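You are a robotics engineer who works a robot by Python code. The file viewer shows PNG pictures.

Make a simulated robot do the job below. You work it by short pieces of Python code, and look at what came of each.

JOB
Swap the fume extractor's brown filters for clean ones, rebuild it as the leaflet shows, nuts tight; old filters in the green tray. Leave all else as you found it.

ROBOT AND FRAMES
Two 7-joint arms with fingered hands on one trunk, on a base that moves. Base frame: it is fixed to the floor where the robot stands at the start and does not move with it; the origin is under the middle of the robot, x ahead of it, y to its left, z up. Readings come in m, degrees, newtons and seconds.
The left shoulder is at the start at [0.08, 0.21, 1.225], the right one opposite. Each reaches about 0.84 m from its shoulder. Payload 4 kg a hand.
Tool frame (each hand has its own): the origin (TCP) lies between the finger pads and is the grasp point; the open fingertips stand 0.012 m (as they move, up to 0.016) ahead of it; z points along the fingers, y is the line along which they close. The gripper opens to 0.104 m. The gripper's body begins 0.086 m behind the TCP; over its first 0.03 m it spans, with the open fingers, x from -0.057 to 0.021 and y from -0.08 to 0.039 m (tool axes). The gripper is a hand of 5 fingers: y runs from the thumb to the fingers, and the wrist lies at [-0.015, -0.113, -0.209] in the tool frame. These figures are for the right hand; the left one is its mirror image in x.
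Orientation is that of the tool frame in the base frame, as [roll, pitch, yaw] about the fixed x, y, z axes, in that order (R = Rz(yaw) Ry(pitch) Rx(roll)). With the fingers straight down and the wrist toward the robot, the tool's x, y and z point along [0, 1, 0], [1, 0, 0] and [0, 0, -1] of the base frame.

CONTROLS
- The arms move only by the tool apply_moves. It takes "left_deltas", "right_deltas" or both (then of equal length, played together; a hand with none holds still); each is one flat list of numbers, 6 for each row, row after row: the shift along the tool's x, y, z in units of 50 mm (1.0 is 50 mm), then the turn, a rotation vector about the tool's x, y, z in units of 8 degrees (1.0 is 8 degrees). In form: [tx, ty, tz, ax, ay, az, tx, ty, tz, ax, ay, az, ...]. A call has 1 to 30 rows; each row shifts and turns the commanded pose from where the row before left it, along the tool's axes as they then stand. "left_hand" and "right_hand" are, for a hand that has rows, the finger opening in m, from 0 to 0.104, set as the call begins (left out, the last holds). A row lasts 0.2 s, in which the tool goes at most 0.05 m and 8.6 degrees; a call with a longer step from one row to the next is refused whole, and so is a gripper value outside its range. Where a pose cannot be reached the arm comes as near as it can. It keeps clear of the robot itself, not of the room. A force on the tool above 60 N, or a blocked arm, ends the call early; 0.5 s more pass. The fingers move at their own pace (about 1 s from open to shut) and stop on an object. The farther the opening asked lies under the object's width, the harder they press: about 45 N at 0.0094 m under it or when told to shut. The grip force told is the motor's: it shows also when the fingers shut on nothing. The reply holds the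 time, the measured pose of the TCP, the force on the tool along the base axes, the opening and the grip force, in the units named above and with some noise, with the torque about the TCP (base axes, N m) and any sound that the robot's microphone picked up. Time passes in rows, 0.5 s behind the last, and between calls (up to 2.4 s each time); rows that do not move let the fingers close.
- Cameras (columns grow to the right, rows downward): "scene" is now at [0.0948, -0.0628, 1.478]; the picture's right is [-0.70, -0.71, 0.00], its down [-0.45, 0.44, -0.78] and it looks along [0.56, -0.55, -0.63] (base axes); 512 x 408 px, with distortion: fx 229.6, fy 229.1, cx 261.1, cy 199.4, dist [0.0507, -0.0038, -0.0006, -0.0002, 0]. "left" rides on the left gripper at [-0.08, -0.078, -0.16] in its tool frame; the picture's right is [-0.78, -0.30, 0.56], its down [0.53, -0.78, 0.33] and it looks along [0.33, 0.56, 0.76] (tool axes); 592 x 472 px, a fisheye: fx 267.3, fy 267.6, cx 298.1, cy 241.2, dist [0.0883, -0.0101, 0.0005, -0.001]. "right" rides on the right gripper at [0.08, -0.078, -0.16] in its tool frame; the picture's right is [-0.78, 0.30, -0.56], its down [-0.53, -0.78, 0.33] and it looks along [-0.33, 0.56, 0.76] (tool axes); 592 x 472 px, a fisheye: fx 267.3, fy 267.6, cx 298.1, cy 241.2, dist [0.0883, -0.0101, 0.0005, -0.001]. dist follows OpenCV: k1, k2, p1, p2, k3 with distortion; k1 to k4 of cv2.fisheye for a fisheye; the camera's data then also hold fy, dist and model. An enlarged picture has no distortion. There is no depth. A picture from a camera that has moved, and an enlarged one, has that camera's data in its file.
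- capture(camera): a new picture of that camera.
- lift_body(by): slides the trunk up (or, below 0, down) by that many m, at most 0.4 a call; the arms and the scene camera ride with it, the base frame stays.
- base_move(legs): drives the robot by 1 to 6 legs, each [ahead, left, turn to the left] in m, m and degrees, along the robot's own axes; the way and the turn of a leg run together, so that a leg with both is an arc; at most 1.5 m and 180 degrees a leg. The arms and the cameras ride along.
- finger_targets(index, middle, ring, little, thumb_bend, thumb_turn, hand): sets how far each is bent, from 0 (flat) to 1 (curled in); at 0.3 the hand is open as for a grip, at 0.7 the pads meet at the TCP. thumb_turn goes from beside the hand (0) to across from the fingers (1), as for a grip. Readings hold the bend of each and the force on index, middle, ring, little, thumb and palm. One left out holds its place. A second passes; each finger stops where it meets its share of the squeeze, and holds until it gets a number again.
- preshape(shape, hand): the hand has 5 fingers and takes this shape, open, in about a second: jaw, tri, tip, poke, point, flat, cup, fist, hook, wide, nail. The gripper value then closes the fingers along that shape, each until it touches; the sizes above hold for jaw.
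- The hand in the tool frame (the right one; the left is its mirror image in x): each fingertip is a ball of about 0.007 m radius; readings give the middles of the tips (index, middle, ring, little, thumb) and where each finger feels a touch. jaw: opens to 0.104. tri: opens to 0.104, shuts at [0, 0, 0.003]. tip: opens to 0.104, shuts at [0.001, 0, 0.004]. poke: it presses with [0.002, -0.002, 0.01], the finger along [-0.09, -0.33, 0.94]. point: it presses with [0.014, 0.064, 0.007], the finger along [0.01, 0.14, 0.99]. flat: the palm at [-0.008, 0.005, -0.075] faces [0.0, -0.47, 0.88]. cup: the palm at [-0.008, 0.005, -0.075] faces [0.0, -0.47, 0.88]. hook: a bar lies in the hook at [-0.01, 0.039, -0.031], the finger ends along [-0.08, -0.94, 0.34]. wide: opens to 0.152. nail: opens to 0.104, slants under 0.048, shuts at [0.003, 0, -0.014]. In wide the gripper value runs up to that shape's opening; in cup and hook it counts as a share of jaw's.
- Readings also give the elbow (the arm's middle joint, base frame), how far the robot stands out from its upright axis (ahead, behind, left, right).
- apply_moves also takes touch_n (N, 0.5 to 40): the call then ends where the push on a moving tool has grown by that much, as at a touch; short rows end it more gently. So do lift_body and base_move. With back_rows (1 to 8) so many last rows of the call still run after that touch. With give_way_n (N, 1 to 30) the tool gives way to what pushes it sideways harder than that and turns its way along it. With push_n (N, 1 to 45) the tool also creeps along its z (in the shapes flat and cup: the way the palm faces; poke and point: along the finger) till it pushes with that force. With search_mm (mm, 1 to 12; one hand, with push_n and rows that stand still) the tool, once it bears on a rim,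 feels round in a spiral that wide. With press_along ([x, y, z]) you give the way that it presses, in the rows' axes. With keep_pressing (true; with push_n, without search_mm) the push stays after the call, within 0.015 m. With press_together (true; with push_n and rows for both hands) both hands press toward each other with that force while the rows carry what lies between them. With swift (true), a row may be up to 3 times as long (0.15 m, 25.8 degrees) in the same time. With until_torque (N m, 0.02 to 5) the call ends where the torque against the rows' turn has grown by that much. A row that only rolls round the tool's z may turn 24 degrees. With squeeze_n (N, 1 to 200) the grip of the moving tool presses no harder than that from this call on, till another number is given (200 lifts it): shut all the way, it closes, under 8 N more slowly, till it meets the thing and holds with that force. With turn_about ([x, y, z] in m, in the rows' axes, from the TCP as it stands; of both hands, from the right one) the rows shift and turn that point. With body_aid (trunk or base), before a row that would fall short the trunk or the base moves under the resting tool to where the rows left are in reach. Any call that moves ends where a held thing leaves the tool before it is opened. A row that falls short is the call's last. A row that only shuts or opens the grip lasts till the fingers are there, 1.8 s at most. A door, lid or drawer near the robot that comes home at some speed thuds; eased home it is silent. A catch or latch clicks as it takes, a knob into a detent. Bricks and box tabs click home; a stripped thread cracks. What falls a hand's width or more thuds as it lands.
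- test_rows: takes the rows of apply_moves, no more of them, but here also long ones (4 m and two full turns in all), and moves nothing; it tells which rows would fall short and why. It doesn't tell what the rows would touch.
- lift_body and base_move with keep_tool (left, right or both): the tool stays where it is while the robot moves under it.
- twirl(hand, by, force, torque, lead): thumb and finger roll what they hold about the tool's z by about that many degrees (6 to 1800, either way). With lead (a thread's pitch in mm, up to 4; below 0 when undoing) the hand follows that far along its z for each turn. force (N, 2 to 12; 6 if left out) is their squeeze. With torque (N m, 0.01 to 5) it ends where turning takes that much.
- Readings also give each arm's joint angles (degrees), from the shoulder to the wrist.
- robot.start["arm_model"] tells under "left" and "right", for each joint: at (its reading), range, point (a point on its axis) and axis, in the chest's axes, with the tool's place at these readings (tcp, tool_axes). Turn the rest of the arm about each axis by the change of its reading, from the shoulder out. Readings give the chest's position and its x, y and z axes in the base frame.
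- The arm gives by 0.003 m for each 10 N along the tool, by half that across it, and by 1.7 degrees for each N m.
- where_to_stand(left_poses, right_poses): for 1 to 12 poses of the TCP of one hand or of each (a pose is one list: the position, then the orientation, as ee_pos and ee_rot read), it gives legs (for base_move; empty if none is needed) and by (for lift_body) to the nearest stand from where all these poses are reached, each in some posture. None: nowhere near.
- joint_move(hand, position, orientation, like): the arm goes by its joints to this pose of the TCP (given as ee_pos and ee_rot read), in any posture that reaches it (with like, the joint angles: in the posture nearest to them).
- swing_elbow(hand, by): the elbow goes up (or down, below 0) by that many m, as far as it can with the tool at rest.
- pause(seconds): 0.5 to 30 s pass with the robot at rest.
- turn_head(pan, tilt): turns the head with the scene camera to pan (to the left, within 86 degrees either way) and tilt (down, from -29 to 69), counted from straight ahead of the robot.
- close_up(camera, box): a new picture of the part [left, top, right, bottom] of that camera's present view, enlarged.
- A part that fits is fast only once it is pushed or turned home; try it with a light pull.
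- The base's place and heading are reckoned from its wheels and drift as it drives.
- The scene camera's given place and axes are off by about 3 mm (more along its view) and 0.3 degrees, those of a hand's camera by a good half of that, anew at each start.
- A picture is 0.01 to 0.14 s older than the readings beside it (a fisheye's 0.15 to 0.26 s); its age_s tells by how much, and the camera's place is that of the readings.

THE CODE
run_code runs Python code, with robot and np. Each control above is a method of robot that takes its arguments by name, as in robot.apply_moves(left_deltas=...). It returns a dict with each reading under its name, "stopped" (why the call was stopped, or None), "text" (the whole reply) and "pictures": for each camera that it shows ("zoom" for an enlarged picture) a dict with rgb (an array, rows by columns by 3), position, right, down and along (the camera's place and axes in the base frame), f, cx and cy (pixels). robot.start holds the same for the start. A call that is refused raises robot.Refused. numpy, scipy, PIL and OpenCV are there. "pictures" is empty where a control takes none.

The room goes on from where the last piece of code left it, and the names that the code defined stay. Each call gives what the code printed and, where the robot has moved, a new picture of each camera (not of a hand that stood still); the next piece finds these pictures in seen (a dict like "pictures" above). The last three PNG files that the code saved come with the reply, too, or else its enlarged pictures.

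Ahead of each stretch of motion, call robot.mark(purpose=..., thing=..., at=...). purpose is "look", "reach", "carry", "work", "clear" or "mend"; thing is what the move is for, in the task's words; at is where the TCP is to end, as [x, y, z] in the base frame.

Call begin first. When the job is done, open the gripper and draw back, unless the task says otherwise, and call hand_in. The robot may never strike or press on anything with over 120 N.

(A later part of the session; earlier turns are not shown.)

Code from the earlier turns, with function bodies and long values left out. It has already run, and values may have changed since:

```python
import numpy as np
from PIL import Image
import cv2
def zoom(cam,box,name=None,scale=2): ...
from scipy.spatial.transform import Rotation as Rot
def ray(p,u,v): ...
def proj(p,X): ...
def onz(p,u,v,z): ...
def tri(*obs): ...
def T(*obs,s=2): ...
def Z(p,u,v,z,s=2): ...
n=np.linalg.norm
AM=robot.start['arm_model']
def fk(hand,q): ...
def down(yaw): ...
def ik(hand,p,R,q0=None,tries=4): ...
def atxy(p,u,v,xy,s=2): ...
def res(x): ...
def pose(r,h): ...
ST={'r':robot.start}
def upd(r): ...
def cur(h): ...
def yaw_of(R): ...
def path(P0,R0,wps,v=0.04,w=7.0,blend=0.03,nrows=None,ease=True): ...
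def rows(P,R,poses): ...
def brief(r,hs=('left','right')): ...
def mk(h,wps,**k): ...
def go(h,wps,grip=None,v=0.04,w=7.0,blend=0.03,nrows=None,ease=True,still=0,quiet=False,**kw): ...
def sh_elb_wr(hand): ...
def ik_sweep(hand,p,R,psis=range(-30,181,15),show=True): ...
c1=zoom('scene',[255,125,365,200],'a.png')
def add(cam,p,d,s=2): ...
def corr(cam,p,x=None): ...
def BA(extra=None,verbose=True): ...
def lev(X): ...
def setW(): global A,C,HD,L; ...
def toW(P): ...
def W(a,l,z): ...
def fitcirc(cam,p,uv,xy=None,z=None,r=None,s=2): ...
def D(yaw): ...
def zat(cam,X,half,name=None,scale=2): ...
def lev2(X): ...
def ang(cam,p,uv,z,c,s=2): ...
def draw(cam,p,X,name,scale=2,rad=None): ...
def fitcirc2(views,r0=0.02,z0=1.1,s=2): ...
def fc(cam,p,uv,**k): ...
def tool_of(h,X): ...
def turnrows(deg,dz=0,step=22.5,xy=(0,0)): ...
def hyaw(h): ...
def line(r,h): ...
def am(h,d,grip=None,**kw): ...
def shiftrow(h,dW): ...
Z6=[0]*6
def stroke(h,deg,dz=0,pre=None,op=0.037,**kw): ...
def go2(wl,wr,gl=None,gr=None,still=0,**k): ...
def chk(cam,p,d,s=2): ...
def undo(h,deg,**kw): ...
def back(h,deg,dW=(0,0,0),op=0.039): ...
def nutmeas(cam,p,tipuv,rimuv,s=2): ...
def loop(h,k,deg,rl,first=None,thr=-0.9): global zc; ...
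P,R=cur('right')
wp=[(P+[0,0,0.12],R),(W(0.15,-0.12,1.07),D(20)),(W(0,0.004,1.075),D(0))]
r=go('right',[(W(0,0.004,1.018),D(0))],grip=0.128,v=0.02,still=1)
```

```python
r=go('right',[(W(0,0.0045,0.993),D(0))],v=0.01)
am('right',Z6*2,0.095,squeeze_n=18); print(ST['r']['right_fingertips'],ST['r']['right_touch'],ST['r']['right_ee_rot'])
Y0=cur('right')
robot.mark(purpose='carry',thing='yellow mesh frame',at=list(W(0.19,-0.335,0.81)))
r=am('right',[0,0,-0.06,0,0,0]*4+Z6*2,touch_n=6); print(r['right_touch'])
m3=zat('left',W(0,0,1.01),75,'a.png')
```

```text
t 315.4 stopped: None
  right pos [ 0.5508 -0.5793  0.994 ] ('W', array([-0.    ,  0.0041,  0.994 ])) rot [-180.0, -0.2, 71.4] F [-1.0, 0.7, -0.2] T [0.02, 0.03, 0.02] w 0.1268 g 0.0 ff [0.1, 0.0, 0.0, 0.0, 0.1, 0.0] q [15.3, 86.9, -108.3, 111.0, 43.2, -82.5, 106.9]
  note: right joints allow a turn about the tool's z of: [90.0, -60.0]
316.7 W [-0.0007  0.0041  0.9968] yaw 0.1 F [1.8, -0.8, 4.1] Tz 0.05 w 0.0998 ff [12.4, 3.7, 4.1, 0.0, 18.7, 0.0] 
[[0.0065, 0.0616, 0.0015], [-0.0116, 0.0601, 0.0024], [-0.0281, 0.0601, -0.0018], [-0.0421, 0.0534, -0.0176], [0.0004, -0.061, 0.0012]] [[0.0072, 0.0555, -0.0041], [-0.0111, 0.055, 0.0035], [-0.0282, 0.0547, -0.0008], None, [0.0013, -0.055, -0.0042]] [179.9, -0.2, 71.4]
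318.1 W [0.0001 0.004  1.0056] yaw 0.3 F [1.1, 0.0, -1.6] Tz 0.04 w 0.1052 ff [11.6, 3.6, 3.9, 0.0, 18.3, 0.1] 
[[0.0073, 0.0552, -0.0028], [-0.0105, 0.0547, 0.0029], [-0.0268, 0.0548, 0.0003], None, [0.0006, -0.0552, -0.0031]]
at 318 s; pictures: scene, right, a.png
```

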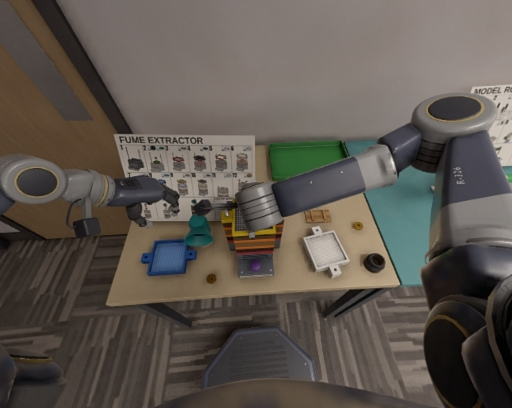

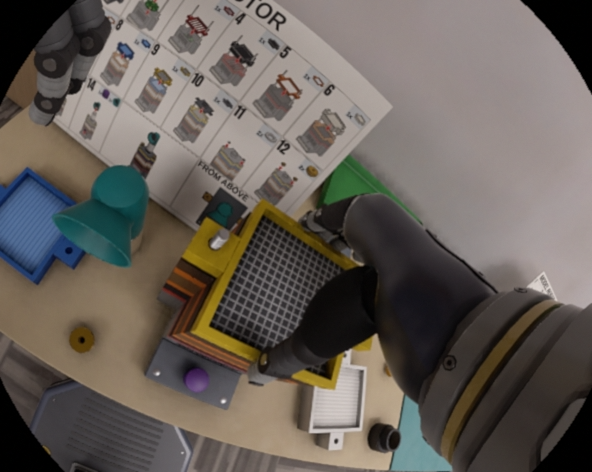

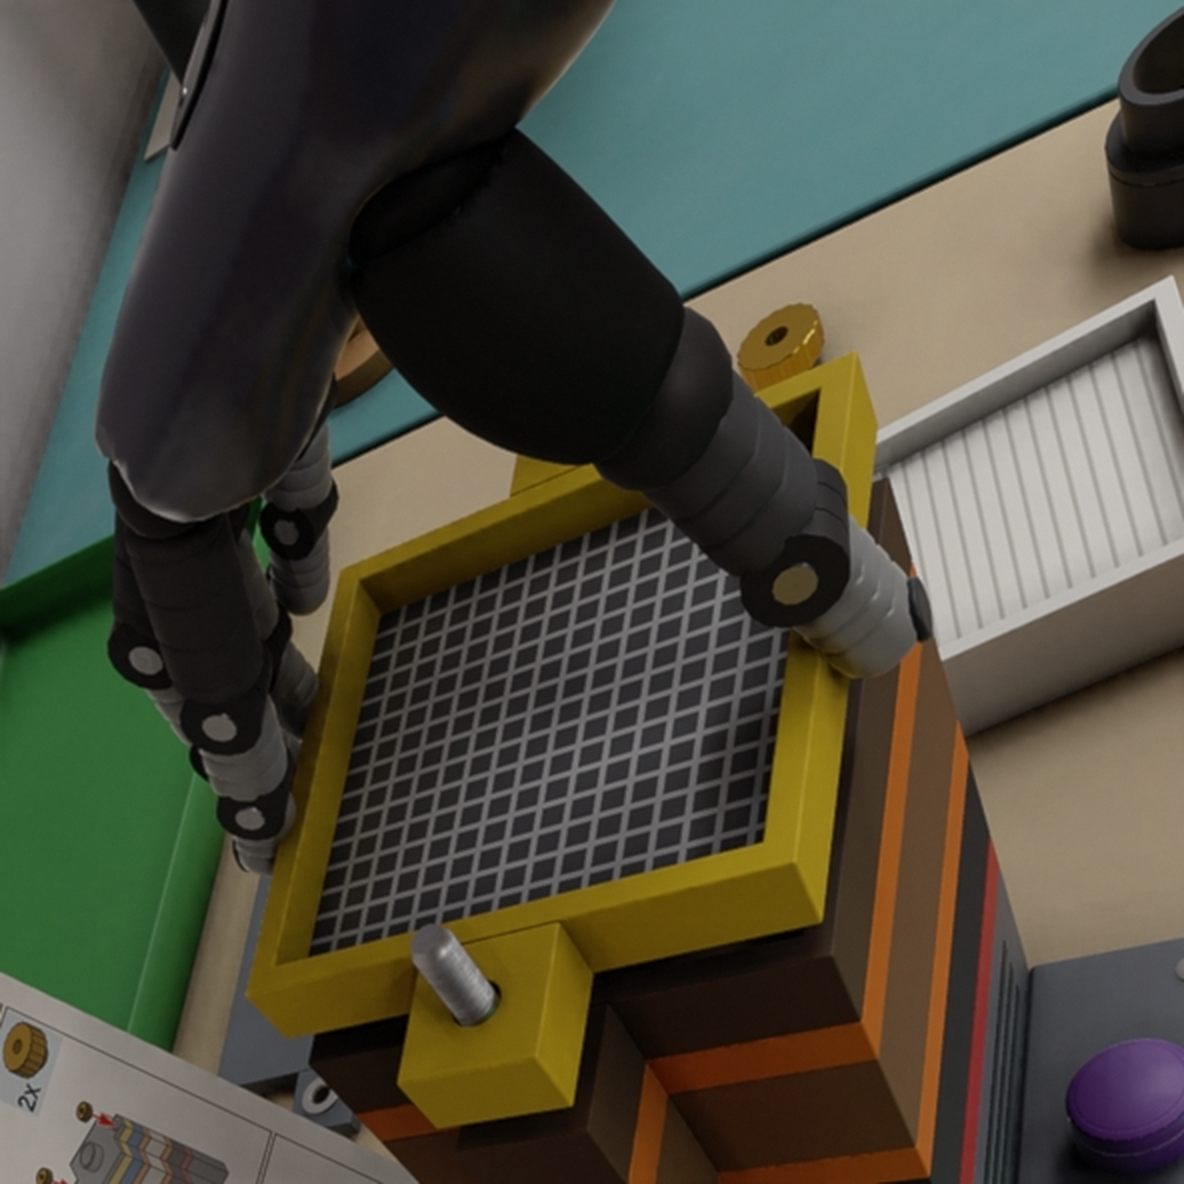

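```python
def inhand(h,name=None,half=130):
    # fixed box round the TCP in the hand's own camera
    u,v=(290,287) if h=='right' else (306,287)
    return zoom(h,[u-half,v-half,u+half,v+half],name)
m4=inhand('right')
r=am('right',[0,0,-0.1,0,0,0]*10+Z6*2,touch_n=7); print(r['right_touch'])
m5=inhand('right')
def blend(p,q,name):
    a=cv2.cvtColor(p['rgb'],cv2.COLOR_RGB2GRAY); b=cv2.cvtColor(q['rgb'],cv2.COLOR_RGB2GRAY)
    Image.fromarray(np.dstack([a,b,b])).resize((a.shape[1]*2,a.shape[0]*2),Image.LANCZOS).save(name)
blend(m4,m5,'b.png')
m6=zat('left',W(0,0,1.03),75,'a.png')
```

```text
320.7 W [-0.0025  0.0034  1.056 ] yaw 0.2 F [0.8, -0.8, -1.8] Tz 0.01 w 0.1051 ff [11.4, 3.7, 3.3, 0.0, 18.4, 0.1] 
[[0.0069, 0.0553, -0.0037], [-0.0111, 0.0544, 0.0027], [-0.0281, 0.0549, 0.0003], None, [0.0012, -0.0551, -0.0034]]
at 321 s; pictures: scene, right, b.png, a.png
```

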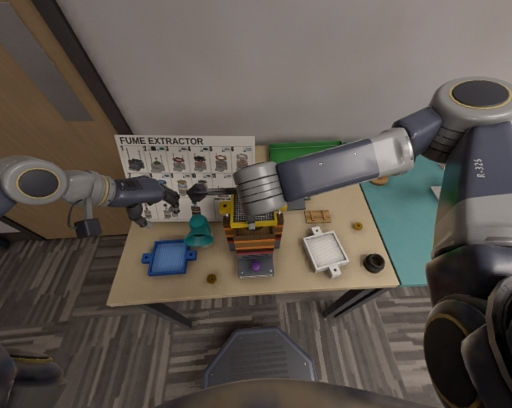

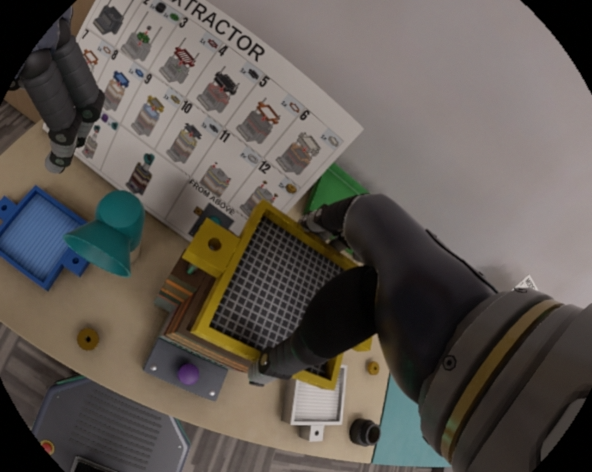

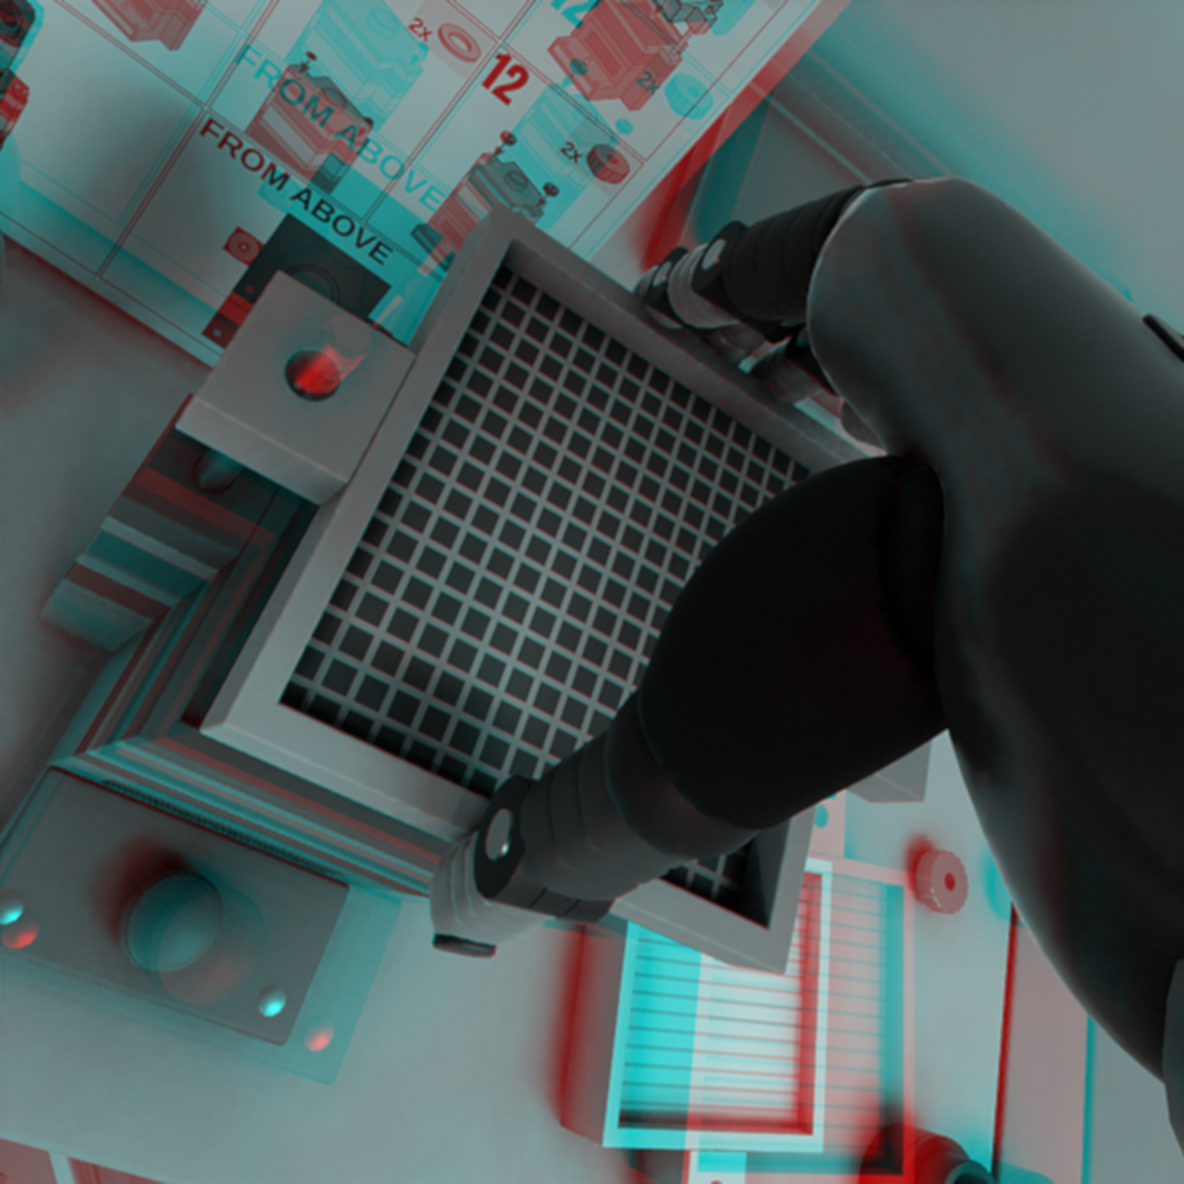

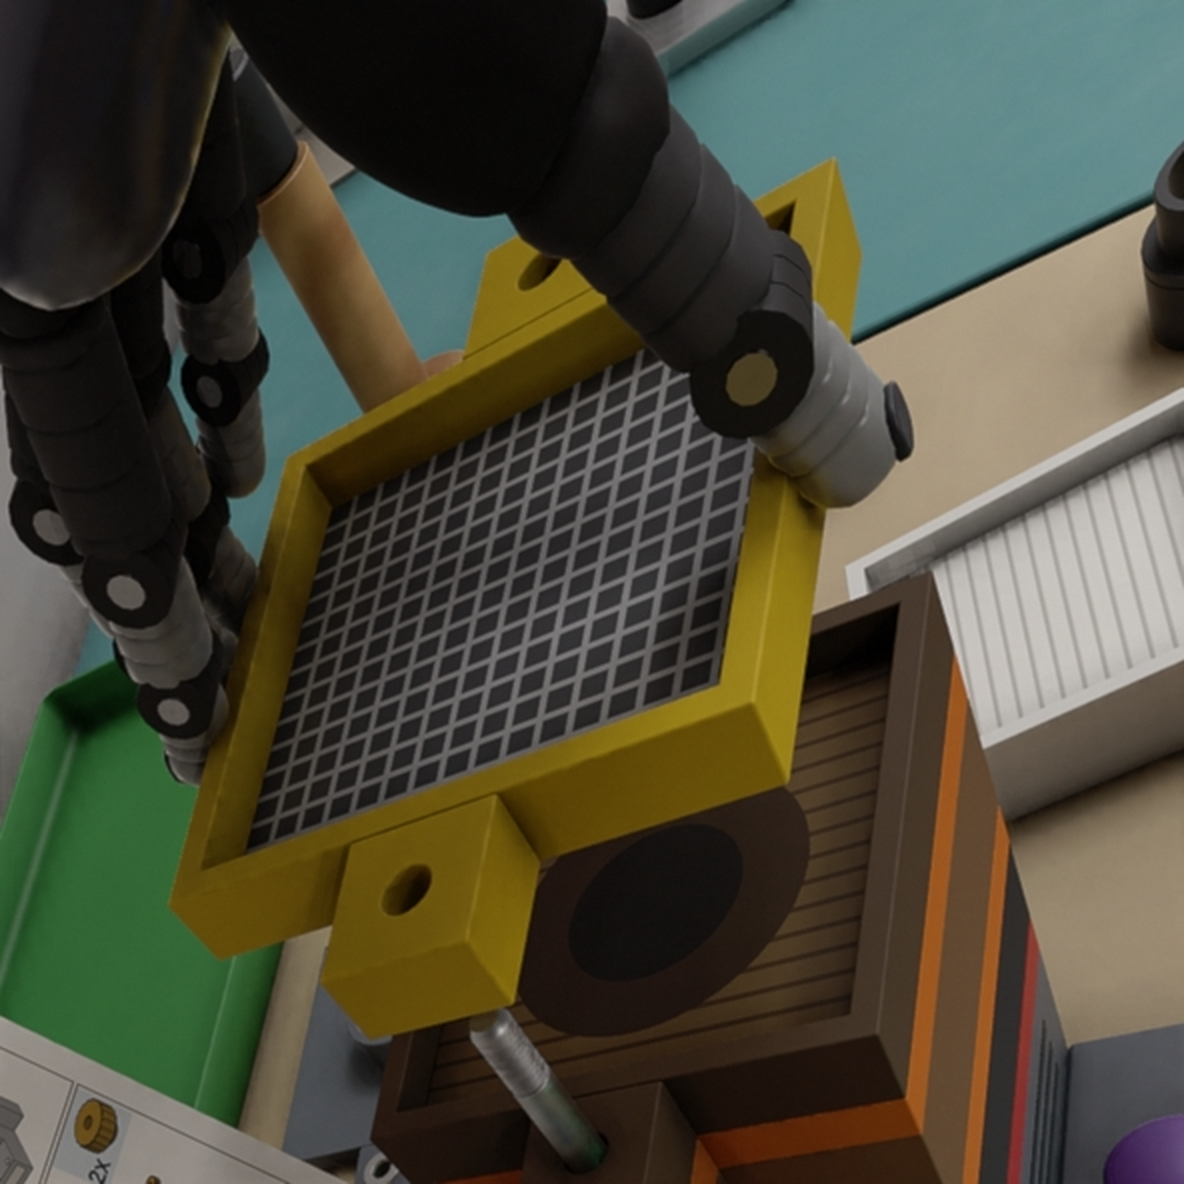

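```python
P,R=cur('right'); R=D(0)
wp=[(P+[0,0,0.012],R),(W(0.10,-0.2,1.06),R),(W(0.188,-0.333,0.93),R),(W(0.188,-0.333,0.829),R)]
print(robot.test_rows(right_deltas=mk('right',wp))['text'][:200])
r=go('right',wp,v=0.032,blend=0.05)
m7=inhand('right','a.png',170)
```

```text
every row is in reach
right fingertips at the last pose, as now bent (base frame): [[0.681, -0.973, 0.828], [0.674, -0.989, 0.827], [0.668, -1.005, 0.83], [0.657, -1.017, 0.847], [0.562, -0.939, 0.829
t 325.0 stopped: None
  right pos [ 0.6199 -0.9601  0.8293] ('W', array([ 0.1874, -0.3345,  0.8293])) rot [180.0, 0.1, 71.2] F [0.2, 0.3, 0.1] T [0.03, 0.03, 0.0] w 0.1051 g 17.9 ff [11.0, 3.5, 3.4, 0.0, 17.6, 0.1] q [51.5, 69.0, -115.2, 58.4, 60.3, -23.8, 33.6]
  note: right joints allow a turn about the tool's z of: [100.0, 0.0]
at 325 s; pictures: scene, right, a.png
```

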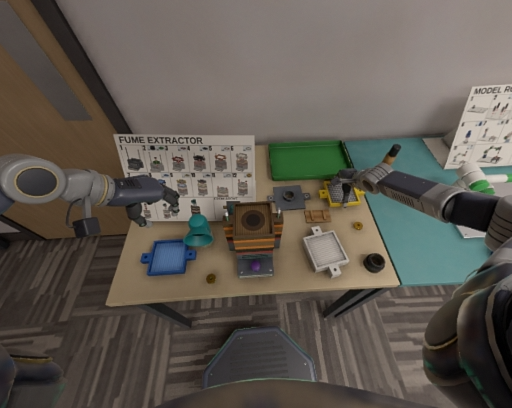

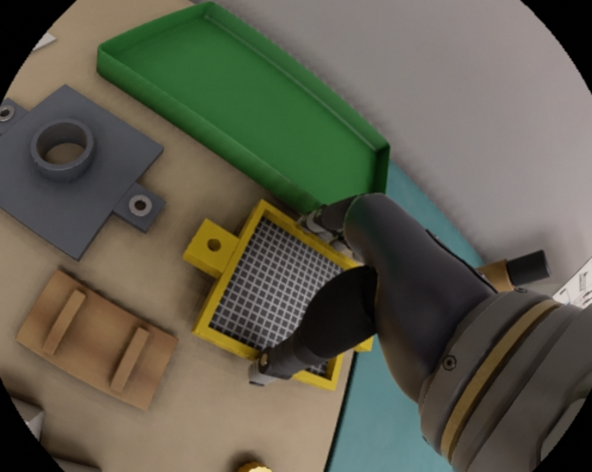

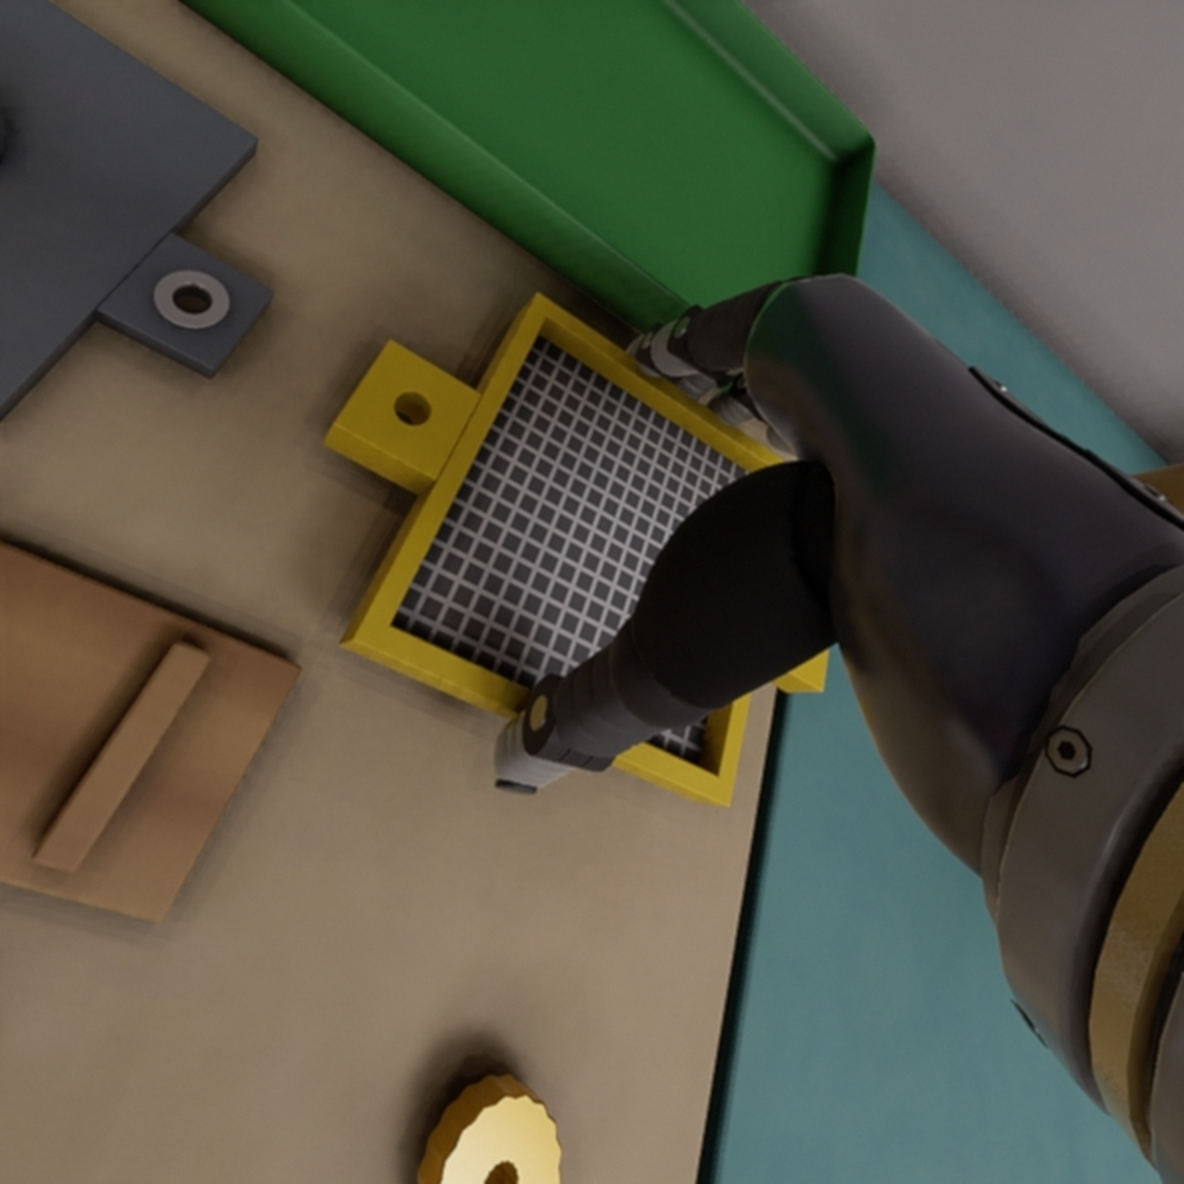

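```python
r=go('right',[(W(0.188,-0.333,0.808),D(0))],v=0.003,touch_n=2.5,ease=False)
Y1=cur('right')
n1=zoom('right',[85,0,400,240],'a.png')
robot.mark(purpose='reach',thing='thin brown filter',at=list(W(0,0.0045,0.977)))
am('right',Z6*2,0.123)
P,R=cur('right')
wp=[(P+[0,0,0.09],R),(W(0.12,-0.2,1.06),D(0)),(W(0,0.0045,1.06),D(0)),(W(0,0.0045,1.0),D(0))]
r=go('right',wp,v=0.035,blend=0.04,grip=0.127)
n2=inhand('right','b.png')
```

```text
t 327.1 stopped: stopped in row 8 (right hand): the force on the tool changed by as much as was asked; the commanded pose now lies on the row's line, as far along as the tool got
  right pos [ 0.6226 -0.9596  0.812 ] ('W', array([ 0.1898, -0.3332,  0.812 ])) rot [180.0, 0.1, 71.2] F [0.7, 0.1, 0.4] T [0.08, 0.04, 0.01] w 0.1057 g 18.3 ff [10.2, 4.3, 3.0, 0.1, 17.0, 0.1] q [50.1, 66.9, -115.0, 55.1, 60.6, -22.4, 32.3]
  note: right joints allow a turn about the tool's z of: [100.0, 0.0] | stopped in row 8 (right hand): the force on the tool changed by as much as was asked; the commanded pose now lies on the row's line, as far along as the tool got
329.1 W [ 0.1881 -0.3329  0.8126] yaw -0.1 F [1.2, -0.3, 0.7] Tz -0.01 w 0.1233 ff [0.1, 0.1, 0.1, 0.0, 0.1, 0.0] 
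t 334.0 stopped: None
  right pos [ 0.5526 -0.5802  1.0008] ('W', array([0.002 , 0.0038, 1.0008])) rot [-180.0, -0.1, 71.6] F [0.4, -0.3, -0.4] T [-0.03, -0.04, 0.01] w 0.1261 g 0.0 ff [0.0, 0.0, 0.1, 0.0, 0.1, 0.0] q [15.7, 87.4, -106.7, 111.0, 44.3, -82.9, 105.4]
  note: right joints allow a turn about the tool's z of: [90.0, -60.0]
at 334 s; pictures: scene, right, a.png, b.png
```

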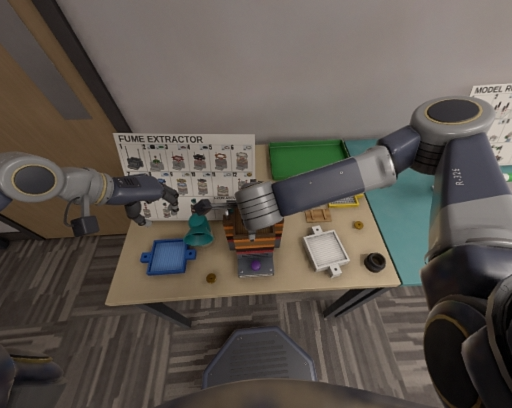

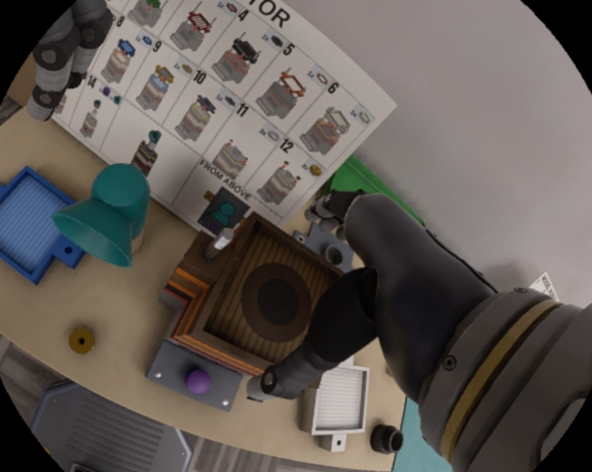

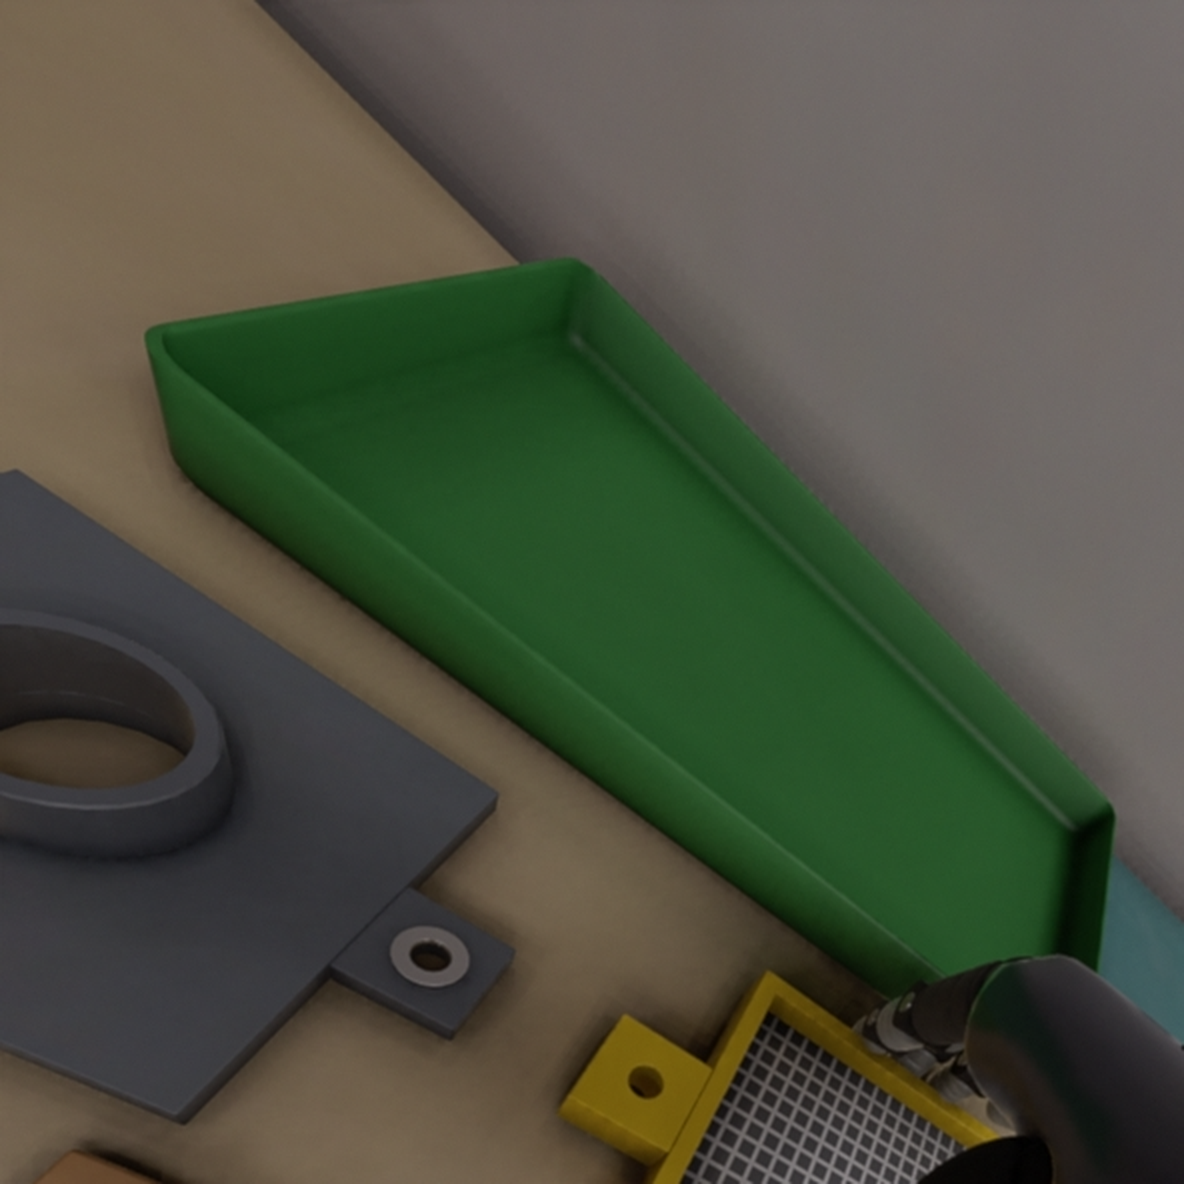

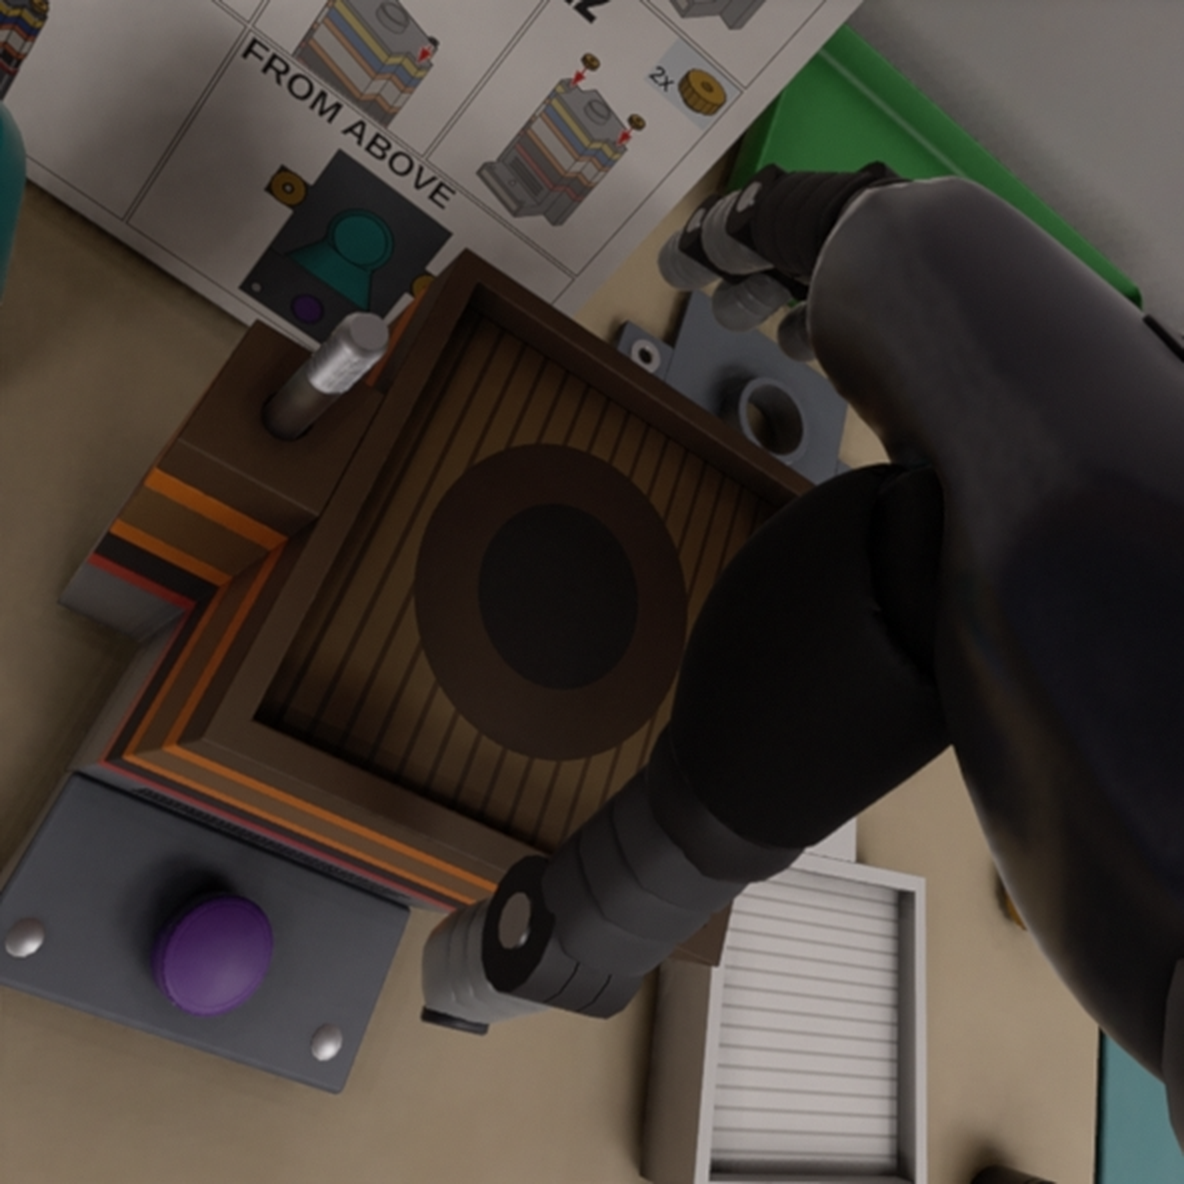

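```python
q=corr('right',n1)
print(toW(T((q,578,260),(corr('scene',c1),130,234))[0]),toW(T((q,1113,810),(corr('scene',c1),803,206))[0]),toW(T((q,150,335),(corr('scene',c1),166,541))[0]))
for z in (0.829,0.832):
    print('n1',[toW(Z(q,u,v,z))[:2] for u,v in [(250,324),(500,276),(300,463),(800,860),(700,382),(1050,752),(1103,900)]])
    q2=corr('scene',c1); print('c1',[toW(Z(q2,u,v,z))[:2] for u,v in [(141,350),(160,500),(250,537),(800,511),(300,225),(700,211),(850,350),(900,470)]])
print('wall',toW(Z(q,260,0,.8)),toW(Z(q,510,255,.8)),toW(Z(q,1184,925,.8)))
def stand_ok(ra,rl,rh,zs,items,h='right'):
    c,s=np.cos(np.radians(rh)),np.sin(np.radians(rh)); out=[]
    for a,l,z,yaw in items:
        p=np.array([c*(a-ra)+s*(l-rl),-s*(a-ra)+c*(l-rl),z-zs]); R=down(yaw-rh)
        S,_,W0=sh_elb_wr(h); wt=np.array(AM[h]['tool_axes'])@(W0-np.array(AM[h]['tcp'])); d=n(p+R@wt-S)
        rs=ik_sweep(h,p,R,psis=[45,60,75,90],show=False)
        out.append((round(d,3),[round(x[2]) for x in rs]))
    return out
print('robot',toW(np.array(ST['r']['chest position'])),ST['r']['robot x, y, heading'][2]-HD)
for yaw in (90,65,-65):
  it=[(0.375,-0.17,0.82,yaw),(0.375,-0.32,0.82,yaw),(0.375,-0.32,0.9,yaw)]
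  for st in [(-0.423,0,1.5,1.1),(-0.30,0,1.5,1.2),(-0.30,-0.1,20,1.25),(-0.30,-0.12,35,1.295),(-0.27,-0.15,35,1.295)]:
    print(yaw,st,stand_ok(*st,it))
```

```text
[ 0.4711 -0.0841  0.8283] [ 0.4735 -0.4096  0.8291] [ 0.2801 -0.0855  0.8277]
n1 [array([ 0.306 , -0.0879]), array([ 0.4153, -0.0862]), array([ 0.2771, -0.1205]), array([ 0.2779, -0.2721]), array([ 0.4717, -0.139 ]), array([ 0.467 , -0.3579]), array([ 0.3939, -0.4101])]
c1 [array([ 0.3929, -0.0835]), array([ 0.3017, -0.0846]), array([ 0.2787, -0.1211]), array([ 0.2807, -0.3591]), array([ 0.4728, -0.166 ]), array([ 0.4726, -0.3595]), array([ 0.3758, -0.4066]), array([ 0.3019, -0.4087])]
n1 [array([ 0.302 , -0.0913]), array([ 0.409 , -0.0896]), array([ 0.2737, -0.1232]), array([ 0.2745, -0.2716]), array([ 0.4643, -0.1413]), array([ 0.4597, -0.3557]), array([ 0.3881, -0.4068])]
c1 [array([ 0.3899, -0.0831]), array([ 0.299 , -0.0842]), array([ 0.2761, -0.1206]), array([ 0.2781, -0.3575]), array([ 0.4694, -0.1653]), array([ 0.4691, -0.358 ]), array([ 0.3728, -0.4048]), array([ 0.2992, -0.407 ])]
wall [0.4972 0.0537 0.8   ] [ 0.4948 -0.0461  0.8   ] [ 0.5009 -0.5204  0.8   ]
robot [-0.4212  0.0026  1.2912] 1.584285390227727
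90 (-0.423, 0, 1.5, 1.1) [(np.float64(0.738), []), (np.float64(0.768), []), (np.float64(0.765), [])]
90 (-0.3, 0, 1.5, 1.2) [(np.float64(0.636), []), (np.float64(0.671), []), (np.float64(0.655), [])]
90 (-0.3, -0.1, 20, 1.25) [(np.float64(0.59), [13, 13, 13, 13]), (np.float64(0.612), []), (np.float64(0.588), [15, 15, 15, 15])]
90 (-0.3, -0.12, 35, 1.295) [(np.float64(0.574), [25, 25, 25, 25]), (np.float64(0.603), []), (np.float64(0.572), [26, 26, 26, 26])]
90 (-0.27, -0.15, 35, 1.295) [(np.float64(0.547), [39, 39, 39, 39]), (np.float64(0.569), [28, 28, 28, 28]), (np.float64(0.536), [26, 31, 29, 29])]
65 (-0.423, 0, 1.5, 1.1) [(np.float64(0.689), []), (np.float64(0.72), []), (np.float64(0.717), [])]
65 (-0.3, 0, 1.5, 1.2) [(np.float64(0.588), [14, 14, 14, 14]), (np.float64(0.625), []), (np.float64(0.608), [])]
65 (-0.3, -0.1, 20, 1.25) [(np.float64(0.544), [41, 41, 41, 41]), (np.float64(0.567), [29, 29, 29, 29]), (np.float64(0.541), [38, 42, 42, 42])]
65 (-0.3, -0.12, 35, 1.295) [(np.float64(0.531), [44, 41, 40, 40]), (np.float64(0.561), [33, 32, 30, 31]), (np.float64(0.527), [28, 25, 24, 24])]
65 (-0.27, -0.15, 35, 1.295) [(np.float64(0.504), [40, 37, 37, 38]), (np.float64(0.527), [27, 24, 23, 24]), (np.float64(0.491), [23, 19, 18, 19])]
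-65 (-0.423, 0, 1.5, 1.1) [(np.float64(0.671), []), (np.float64(0.658), []), (np.float64(0.654), [])]
-65 (-0.3, 0, 1.5, 1.2) [(np.float64(0.573), [25, 25, 25, 25]), (np.float64(0.558), [34, 34, 34, 34]), (np.float64(0.539), [27, 28, 31, 35])]
-65 (-0.3, -0.1, 20, 1.25) [(np.float64(0.555), [26, 27, 29, 32]), (np.float64(0.521), [30, 31, 34, 38]), (np.float64(0.493), [19, 21, 24, 29])]
-65 (-0.3, -0.12, 35, 1.295) [(np.float64(0.535), [27, 28, 30, 34]), (np.float64(0.507), [34, 35, 37, 40]), (np.float64(0.47), [22, 23, 27, 31])]
-65 (-0.27, -0.15, 35, 1.295) [(np.float64(0.522), [22, 23, 26, 30]), (np.float64(0.484), [29, 29, 32, 36]), (np.float64(0.445), [17, 18, 22, 27])]
at 334 s; pictures: none, as the robot has not moved
```

```python
def emu(st,a,l,z,yaw):
    ra,rl,rh=st[:3]; c,s=np.cos(np.radians(rh)),np.sin(np.radians(rh))
    x,y=c*(a-ra)+s*(l-rl),-s*(a-ra)+c*(l-rl)
    cp=np.array(ST['r']['chest position']); th=ST['r']['robot x, y, heading'][2]; ct,s2=np.cos(np.radians(th)),np.sin(np.radians(th))
    dz=cp[2]-st[3] if len(st)>3 else 0
    return np.array([cp[0]+ct*x-s2*y,cp[1]+s2*x+ct*y,z+dz]),down(th+yaw-rh)
def trial(h,poses):
    P,R=cur(h); t=robot.test_rows(**{h+'_deltas':rows(P,R,poses)})['text']; return t.split('fingertips')[0][:420]
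for st in [(-0.31,-0.12,30,1.295),(-0.30,-0.12,25,1.25),(-0.30,-0.05,10,1.2),(-0.31,0.0,0,1.2)]:
    print(st)
    print('  R stack',trial('right',[emu(st,0,0.004,0.945,0),emu(st,0,0.004,1.08,0)]))
    for yaw in (65,-60):
        print('  R tray',yaw,trial('right',[emu(st,0.2,-0.2,1.0,yaw/2),emu(st,0.375,-0.17,0.9,yaw),emu(st,0.375,-0.17,0.82,yaw),emu(st,0.375,-0.322,0.82,yaw)]))
def P6(p,R): return [float(x) for x in p]+[float(x) for x in Rot.from_matrix(R).as_euler('xyz',degrees=True)]
print(robot.where_to_stand(right_poses=[P6(W(0.375,-0.17,0.82),D(65)),P6(W(0.375,-0.322,0.82),D(65)),P6(W(0,0,0.945),D(0)),P6(W(0,0,1.08),D(0))])['text'])
print(robot.where_to_stand(right_poses=[P6(W(0.375,-0.17,0.82),D(-60)),P6(W(0.375,-0.322,0.82),D(-60)),P6(W(0,0,0.945),D(0)),P6(W(0,0,1.08),D(0))])['text'])
```

```text
(-0.31, -0.12, 30, 1.295)
  R stack every row is in reach
right 
  R tray 65 every row is in reach
right 
  R tray -60 every row is in reach
right 
(-0.3, -0.12, 25, 1.25)
  R stack every row is in reach
right 
  R tray 65 every row is in reach
right 
  R tray -60 every row is in reach
right 
(-0.3, -0.05, 10, 1.2)
  R stack every row is in reach
right 
  R tray 65 every row is in reach
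right 
  R tray -60 every row is in reach
right 
(-0.31, 0.0, 0, 1.2)
  R stack every row is in reach
right 
  R tray 65 right hand would fall short: row 4 (row 4: joint 4 at its end (1 is at the shoulder); short by 0.143 m and 0.0 degrees; no clear posture reaches the last pose from here; it does with the base 0.1 m ahead and 0.0 to the left; it does with the tool turned by [-20.0, -22.0, 0.0] degrees about the base axes; with body_aid the robot looks for a place from which the rows are in reach)
right 
  R tray -60 every row is in reach
right 
legs: [[0.3, 0.0, 0.0]]
by: 0.0
legs: [[0.3, 0.0, 0.0]]
by: 0.0
at 334 s; pictures: scene
```

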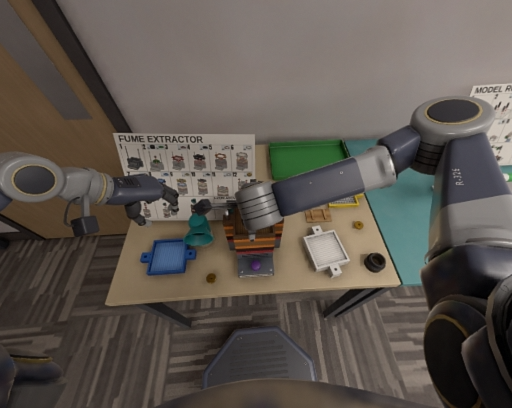

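```python
r=go('right',[(W(0.0005,0.0045,0.9765),D(0))],v=0.01)
am('right',Z6*2,0.095,squeeze_n=18); print(ST['r']['right_touch'],ST['r']['right_ee_rot'])
B10=cur('right')
robot.mark(purpose='carry',thing='thin brown filter',at=list(W(0.375,-0.322,0.82)))
r=am('right',[0,0,-0.06,0,0,0]*2+[0,0,-0.1,0,0,0]*15,touch_n=7); print(r['right_touch'])
m6=zat('left',W(0,0,1.01),80,'a.png')
```

```text
t 335.1 stopped: None
  right pos [ 0.5501 -0.577   0.9762] ('W', array([-0.0014,  0.006 ,  0.9762])) rot [-179.9, -0.2, 71.1] F [-0.4, -0.5, 0.3] T [-0.02, 0.0, 0.03] w 0.1261 g 0.1 ff [0.0, 0.0, 0.0, 0.1, 0.0, 0.0] q [14.9, 84.1, -109.6, 109.5, 40.6, -82.2, 107.2]
  note: right joints allow a turn about the tool's z of: [90.0, -60.0]
336.4 W [-0.0006  0.005   0.9782] yaw -0.2 F [0.9, 0.2, 3.6] Tz 0.0 w 0.1054 ff [15.6, 4.5, 1.8, 0.0, 20.4, 0.0] 
[[0.0059, 0.0556, -0.0053], [-0.0109, 0.0545, 0.0025], [-0.0281, 0.0551, -0.0018], None, [0.0001, -0.0546, -0.0065]] [179.9, -0.3, 71.1]
340.2 W [-0.0013  0.0042  1.0592] yaw -0.2 F [-0.4, 0.2, -0.9] Tz 0.02 w 0.1053 ff [13.1, 4.2, 3.0, 0.1, 20.4, 0.1] 
[[0.0058, 0.0535, -0.0045], [-0.0112, 0.0536, 0.0028], [-0.0281, 0.054, 0.0001], None, [0.0009, -0.0557, -0.0055]]
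at 340 s; pictures: scene, right, a.png
```

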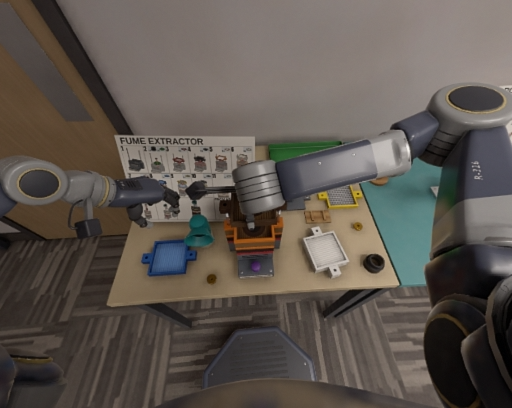

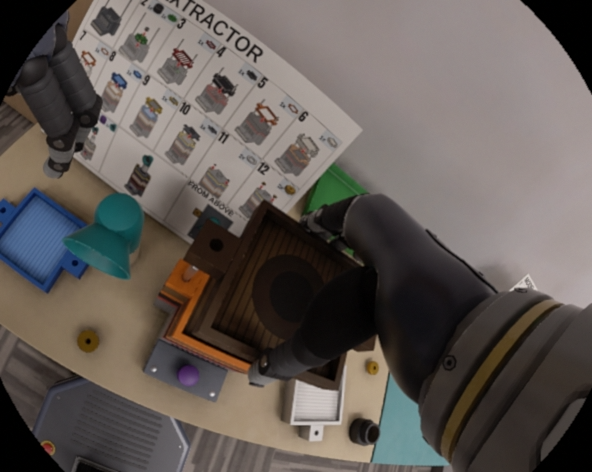

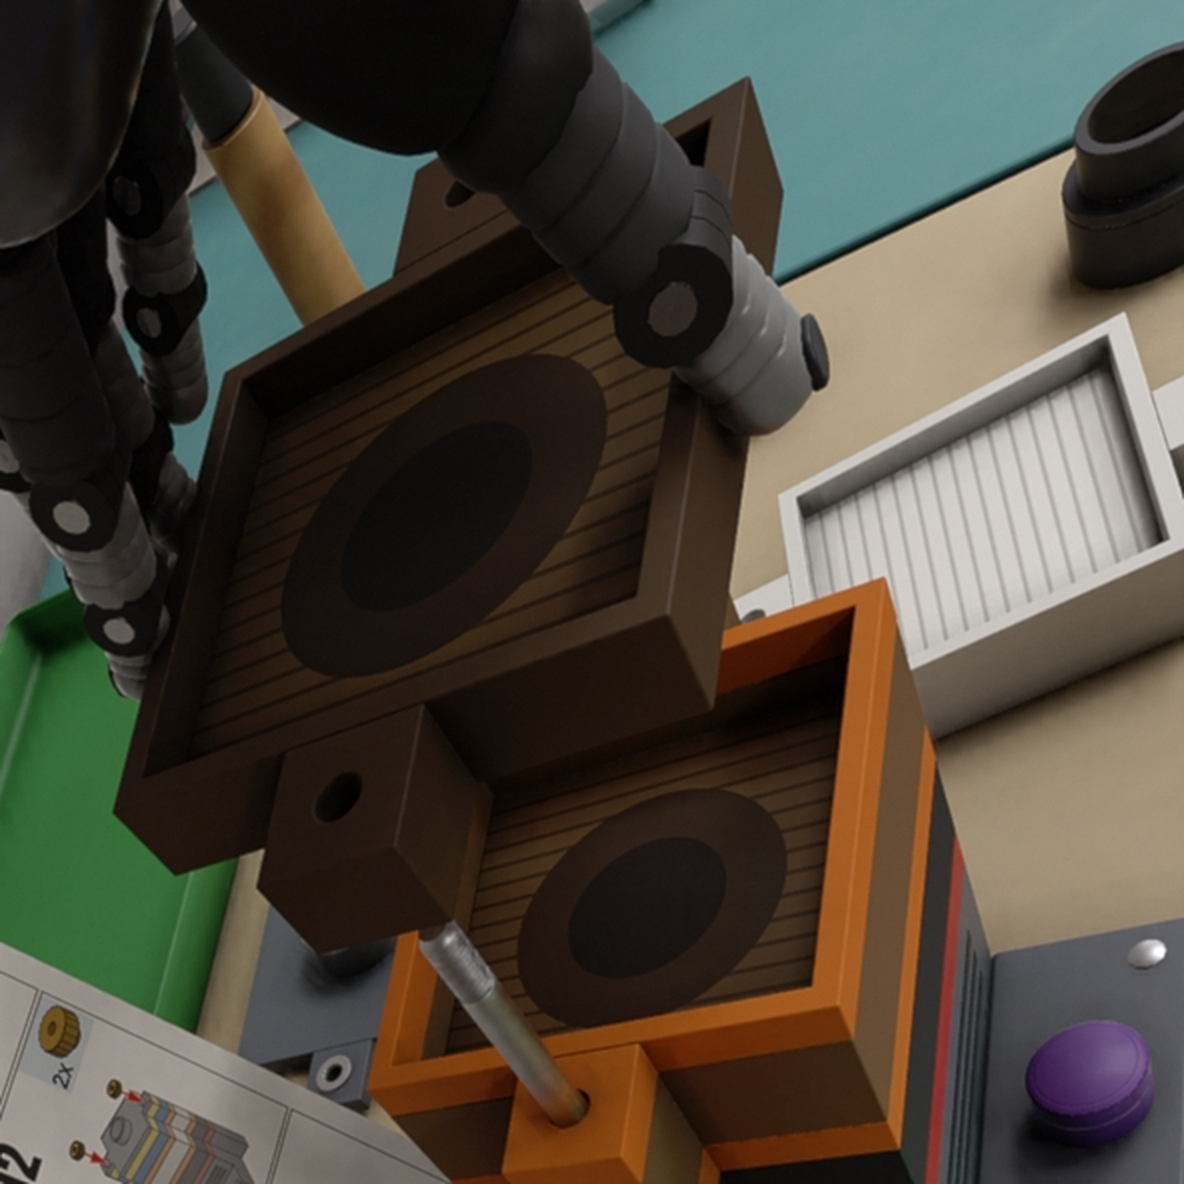

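```python
P,R=cur('right')
r=upd(robot.preshape(shape='wide',hand='left'))
r=go('right',[(P+[0,0,0.012],R),(W(0.02,-0.17,1.07),D(10)),(W(0.04,-0.32,1.02),D(25))],v=0.035,blend=0.04)
robot.mark(purpose='reach',thing='orange gasket',at=list(W(0,-0.0045,0.958)))
wp=[(W(-0.005,0.12,1.075),D(-25)),(W(0,-0.0045,1.06),D(0)),(W(0,-0.0045,0.985),D(0))]
print(robot.test_rows(left_deltas=mk('left',wp))['text'][:200])
r=go('left',wp,grip=0.127,v=0.03,blend=0.025)
o1=inhand('left','a.png')
o2=zat('right',W(0,0,0.98),70,'b.png')
```

```text
t 344.4 stopped: None
  right pos [ 0.4851 -0.9009  1.0204] ('W', array([ 0.0408, -0.3216,  1.0204])) rot [179.9, -0.1, 96.2] F [0.2, -0.1, -1.0] T [0.03, 0.01, -0.01] w 0.0984 g 17.6 ff [14.5, 3.5, 2.5, 0.0, 20.7, 0.1] q [84.1, 93.1, -106.6, 104.1, 92.6, -36.1, -5.7]
  note: right joints allow a turn about the tool's z of: [0.0, -170.0]
every row is in reach
left fingertips at the last pose, as now bent (base frame): [[0.624, -0.617, 0.999], [0.63, -0.602, 0.998], [0.636, -0.585, 1.002], [0.637, -0.567, 1.023], [0.469, -0.559, 1.0]]
t 348.7 stopped: None
  left pos [ 0.5481 -0.5838  0.986 ] ('W', array([-0.0011, -0.001 ,  0.986 ])) rot [-179.8, -0.1, 71.0] F [-0.3, 0.0, -0.5] T [0.0, 0.03, 0.0] w 0.1267 g 0.0 ff [0.0, 0.0, 0.0, 0.1, 0.0, 0.1] q [13.1, 79.8, -104.9, 107.5, 38.6, -84.5, 100.6]
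  note: left joints allow a turn about the tool's z of: [60.0, -90.0]
at 349 s; pictures: scene, right, left, a.png, b.png
```

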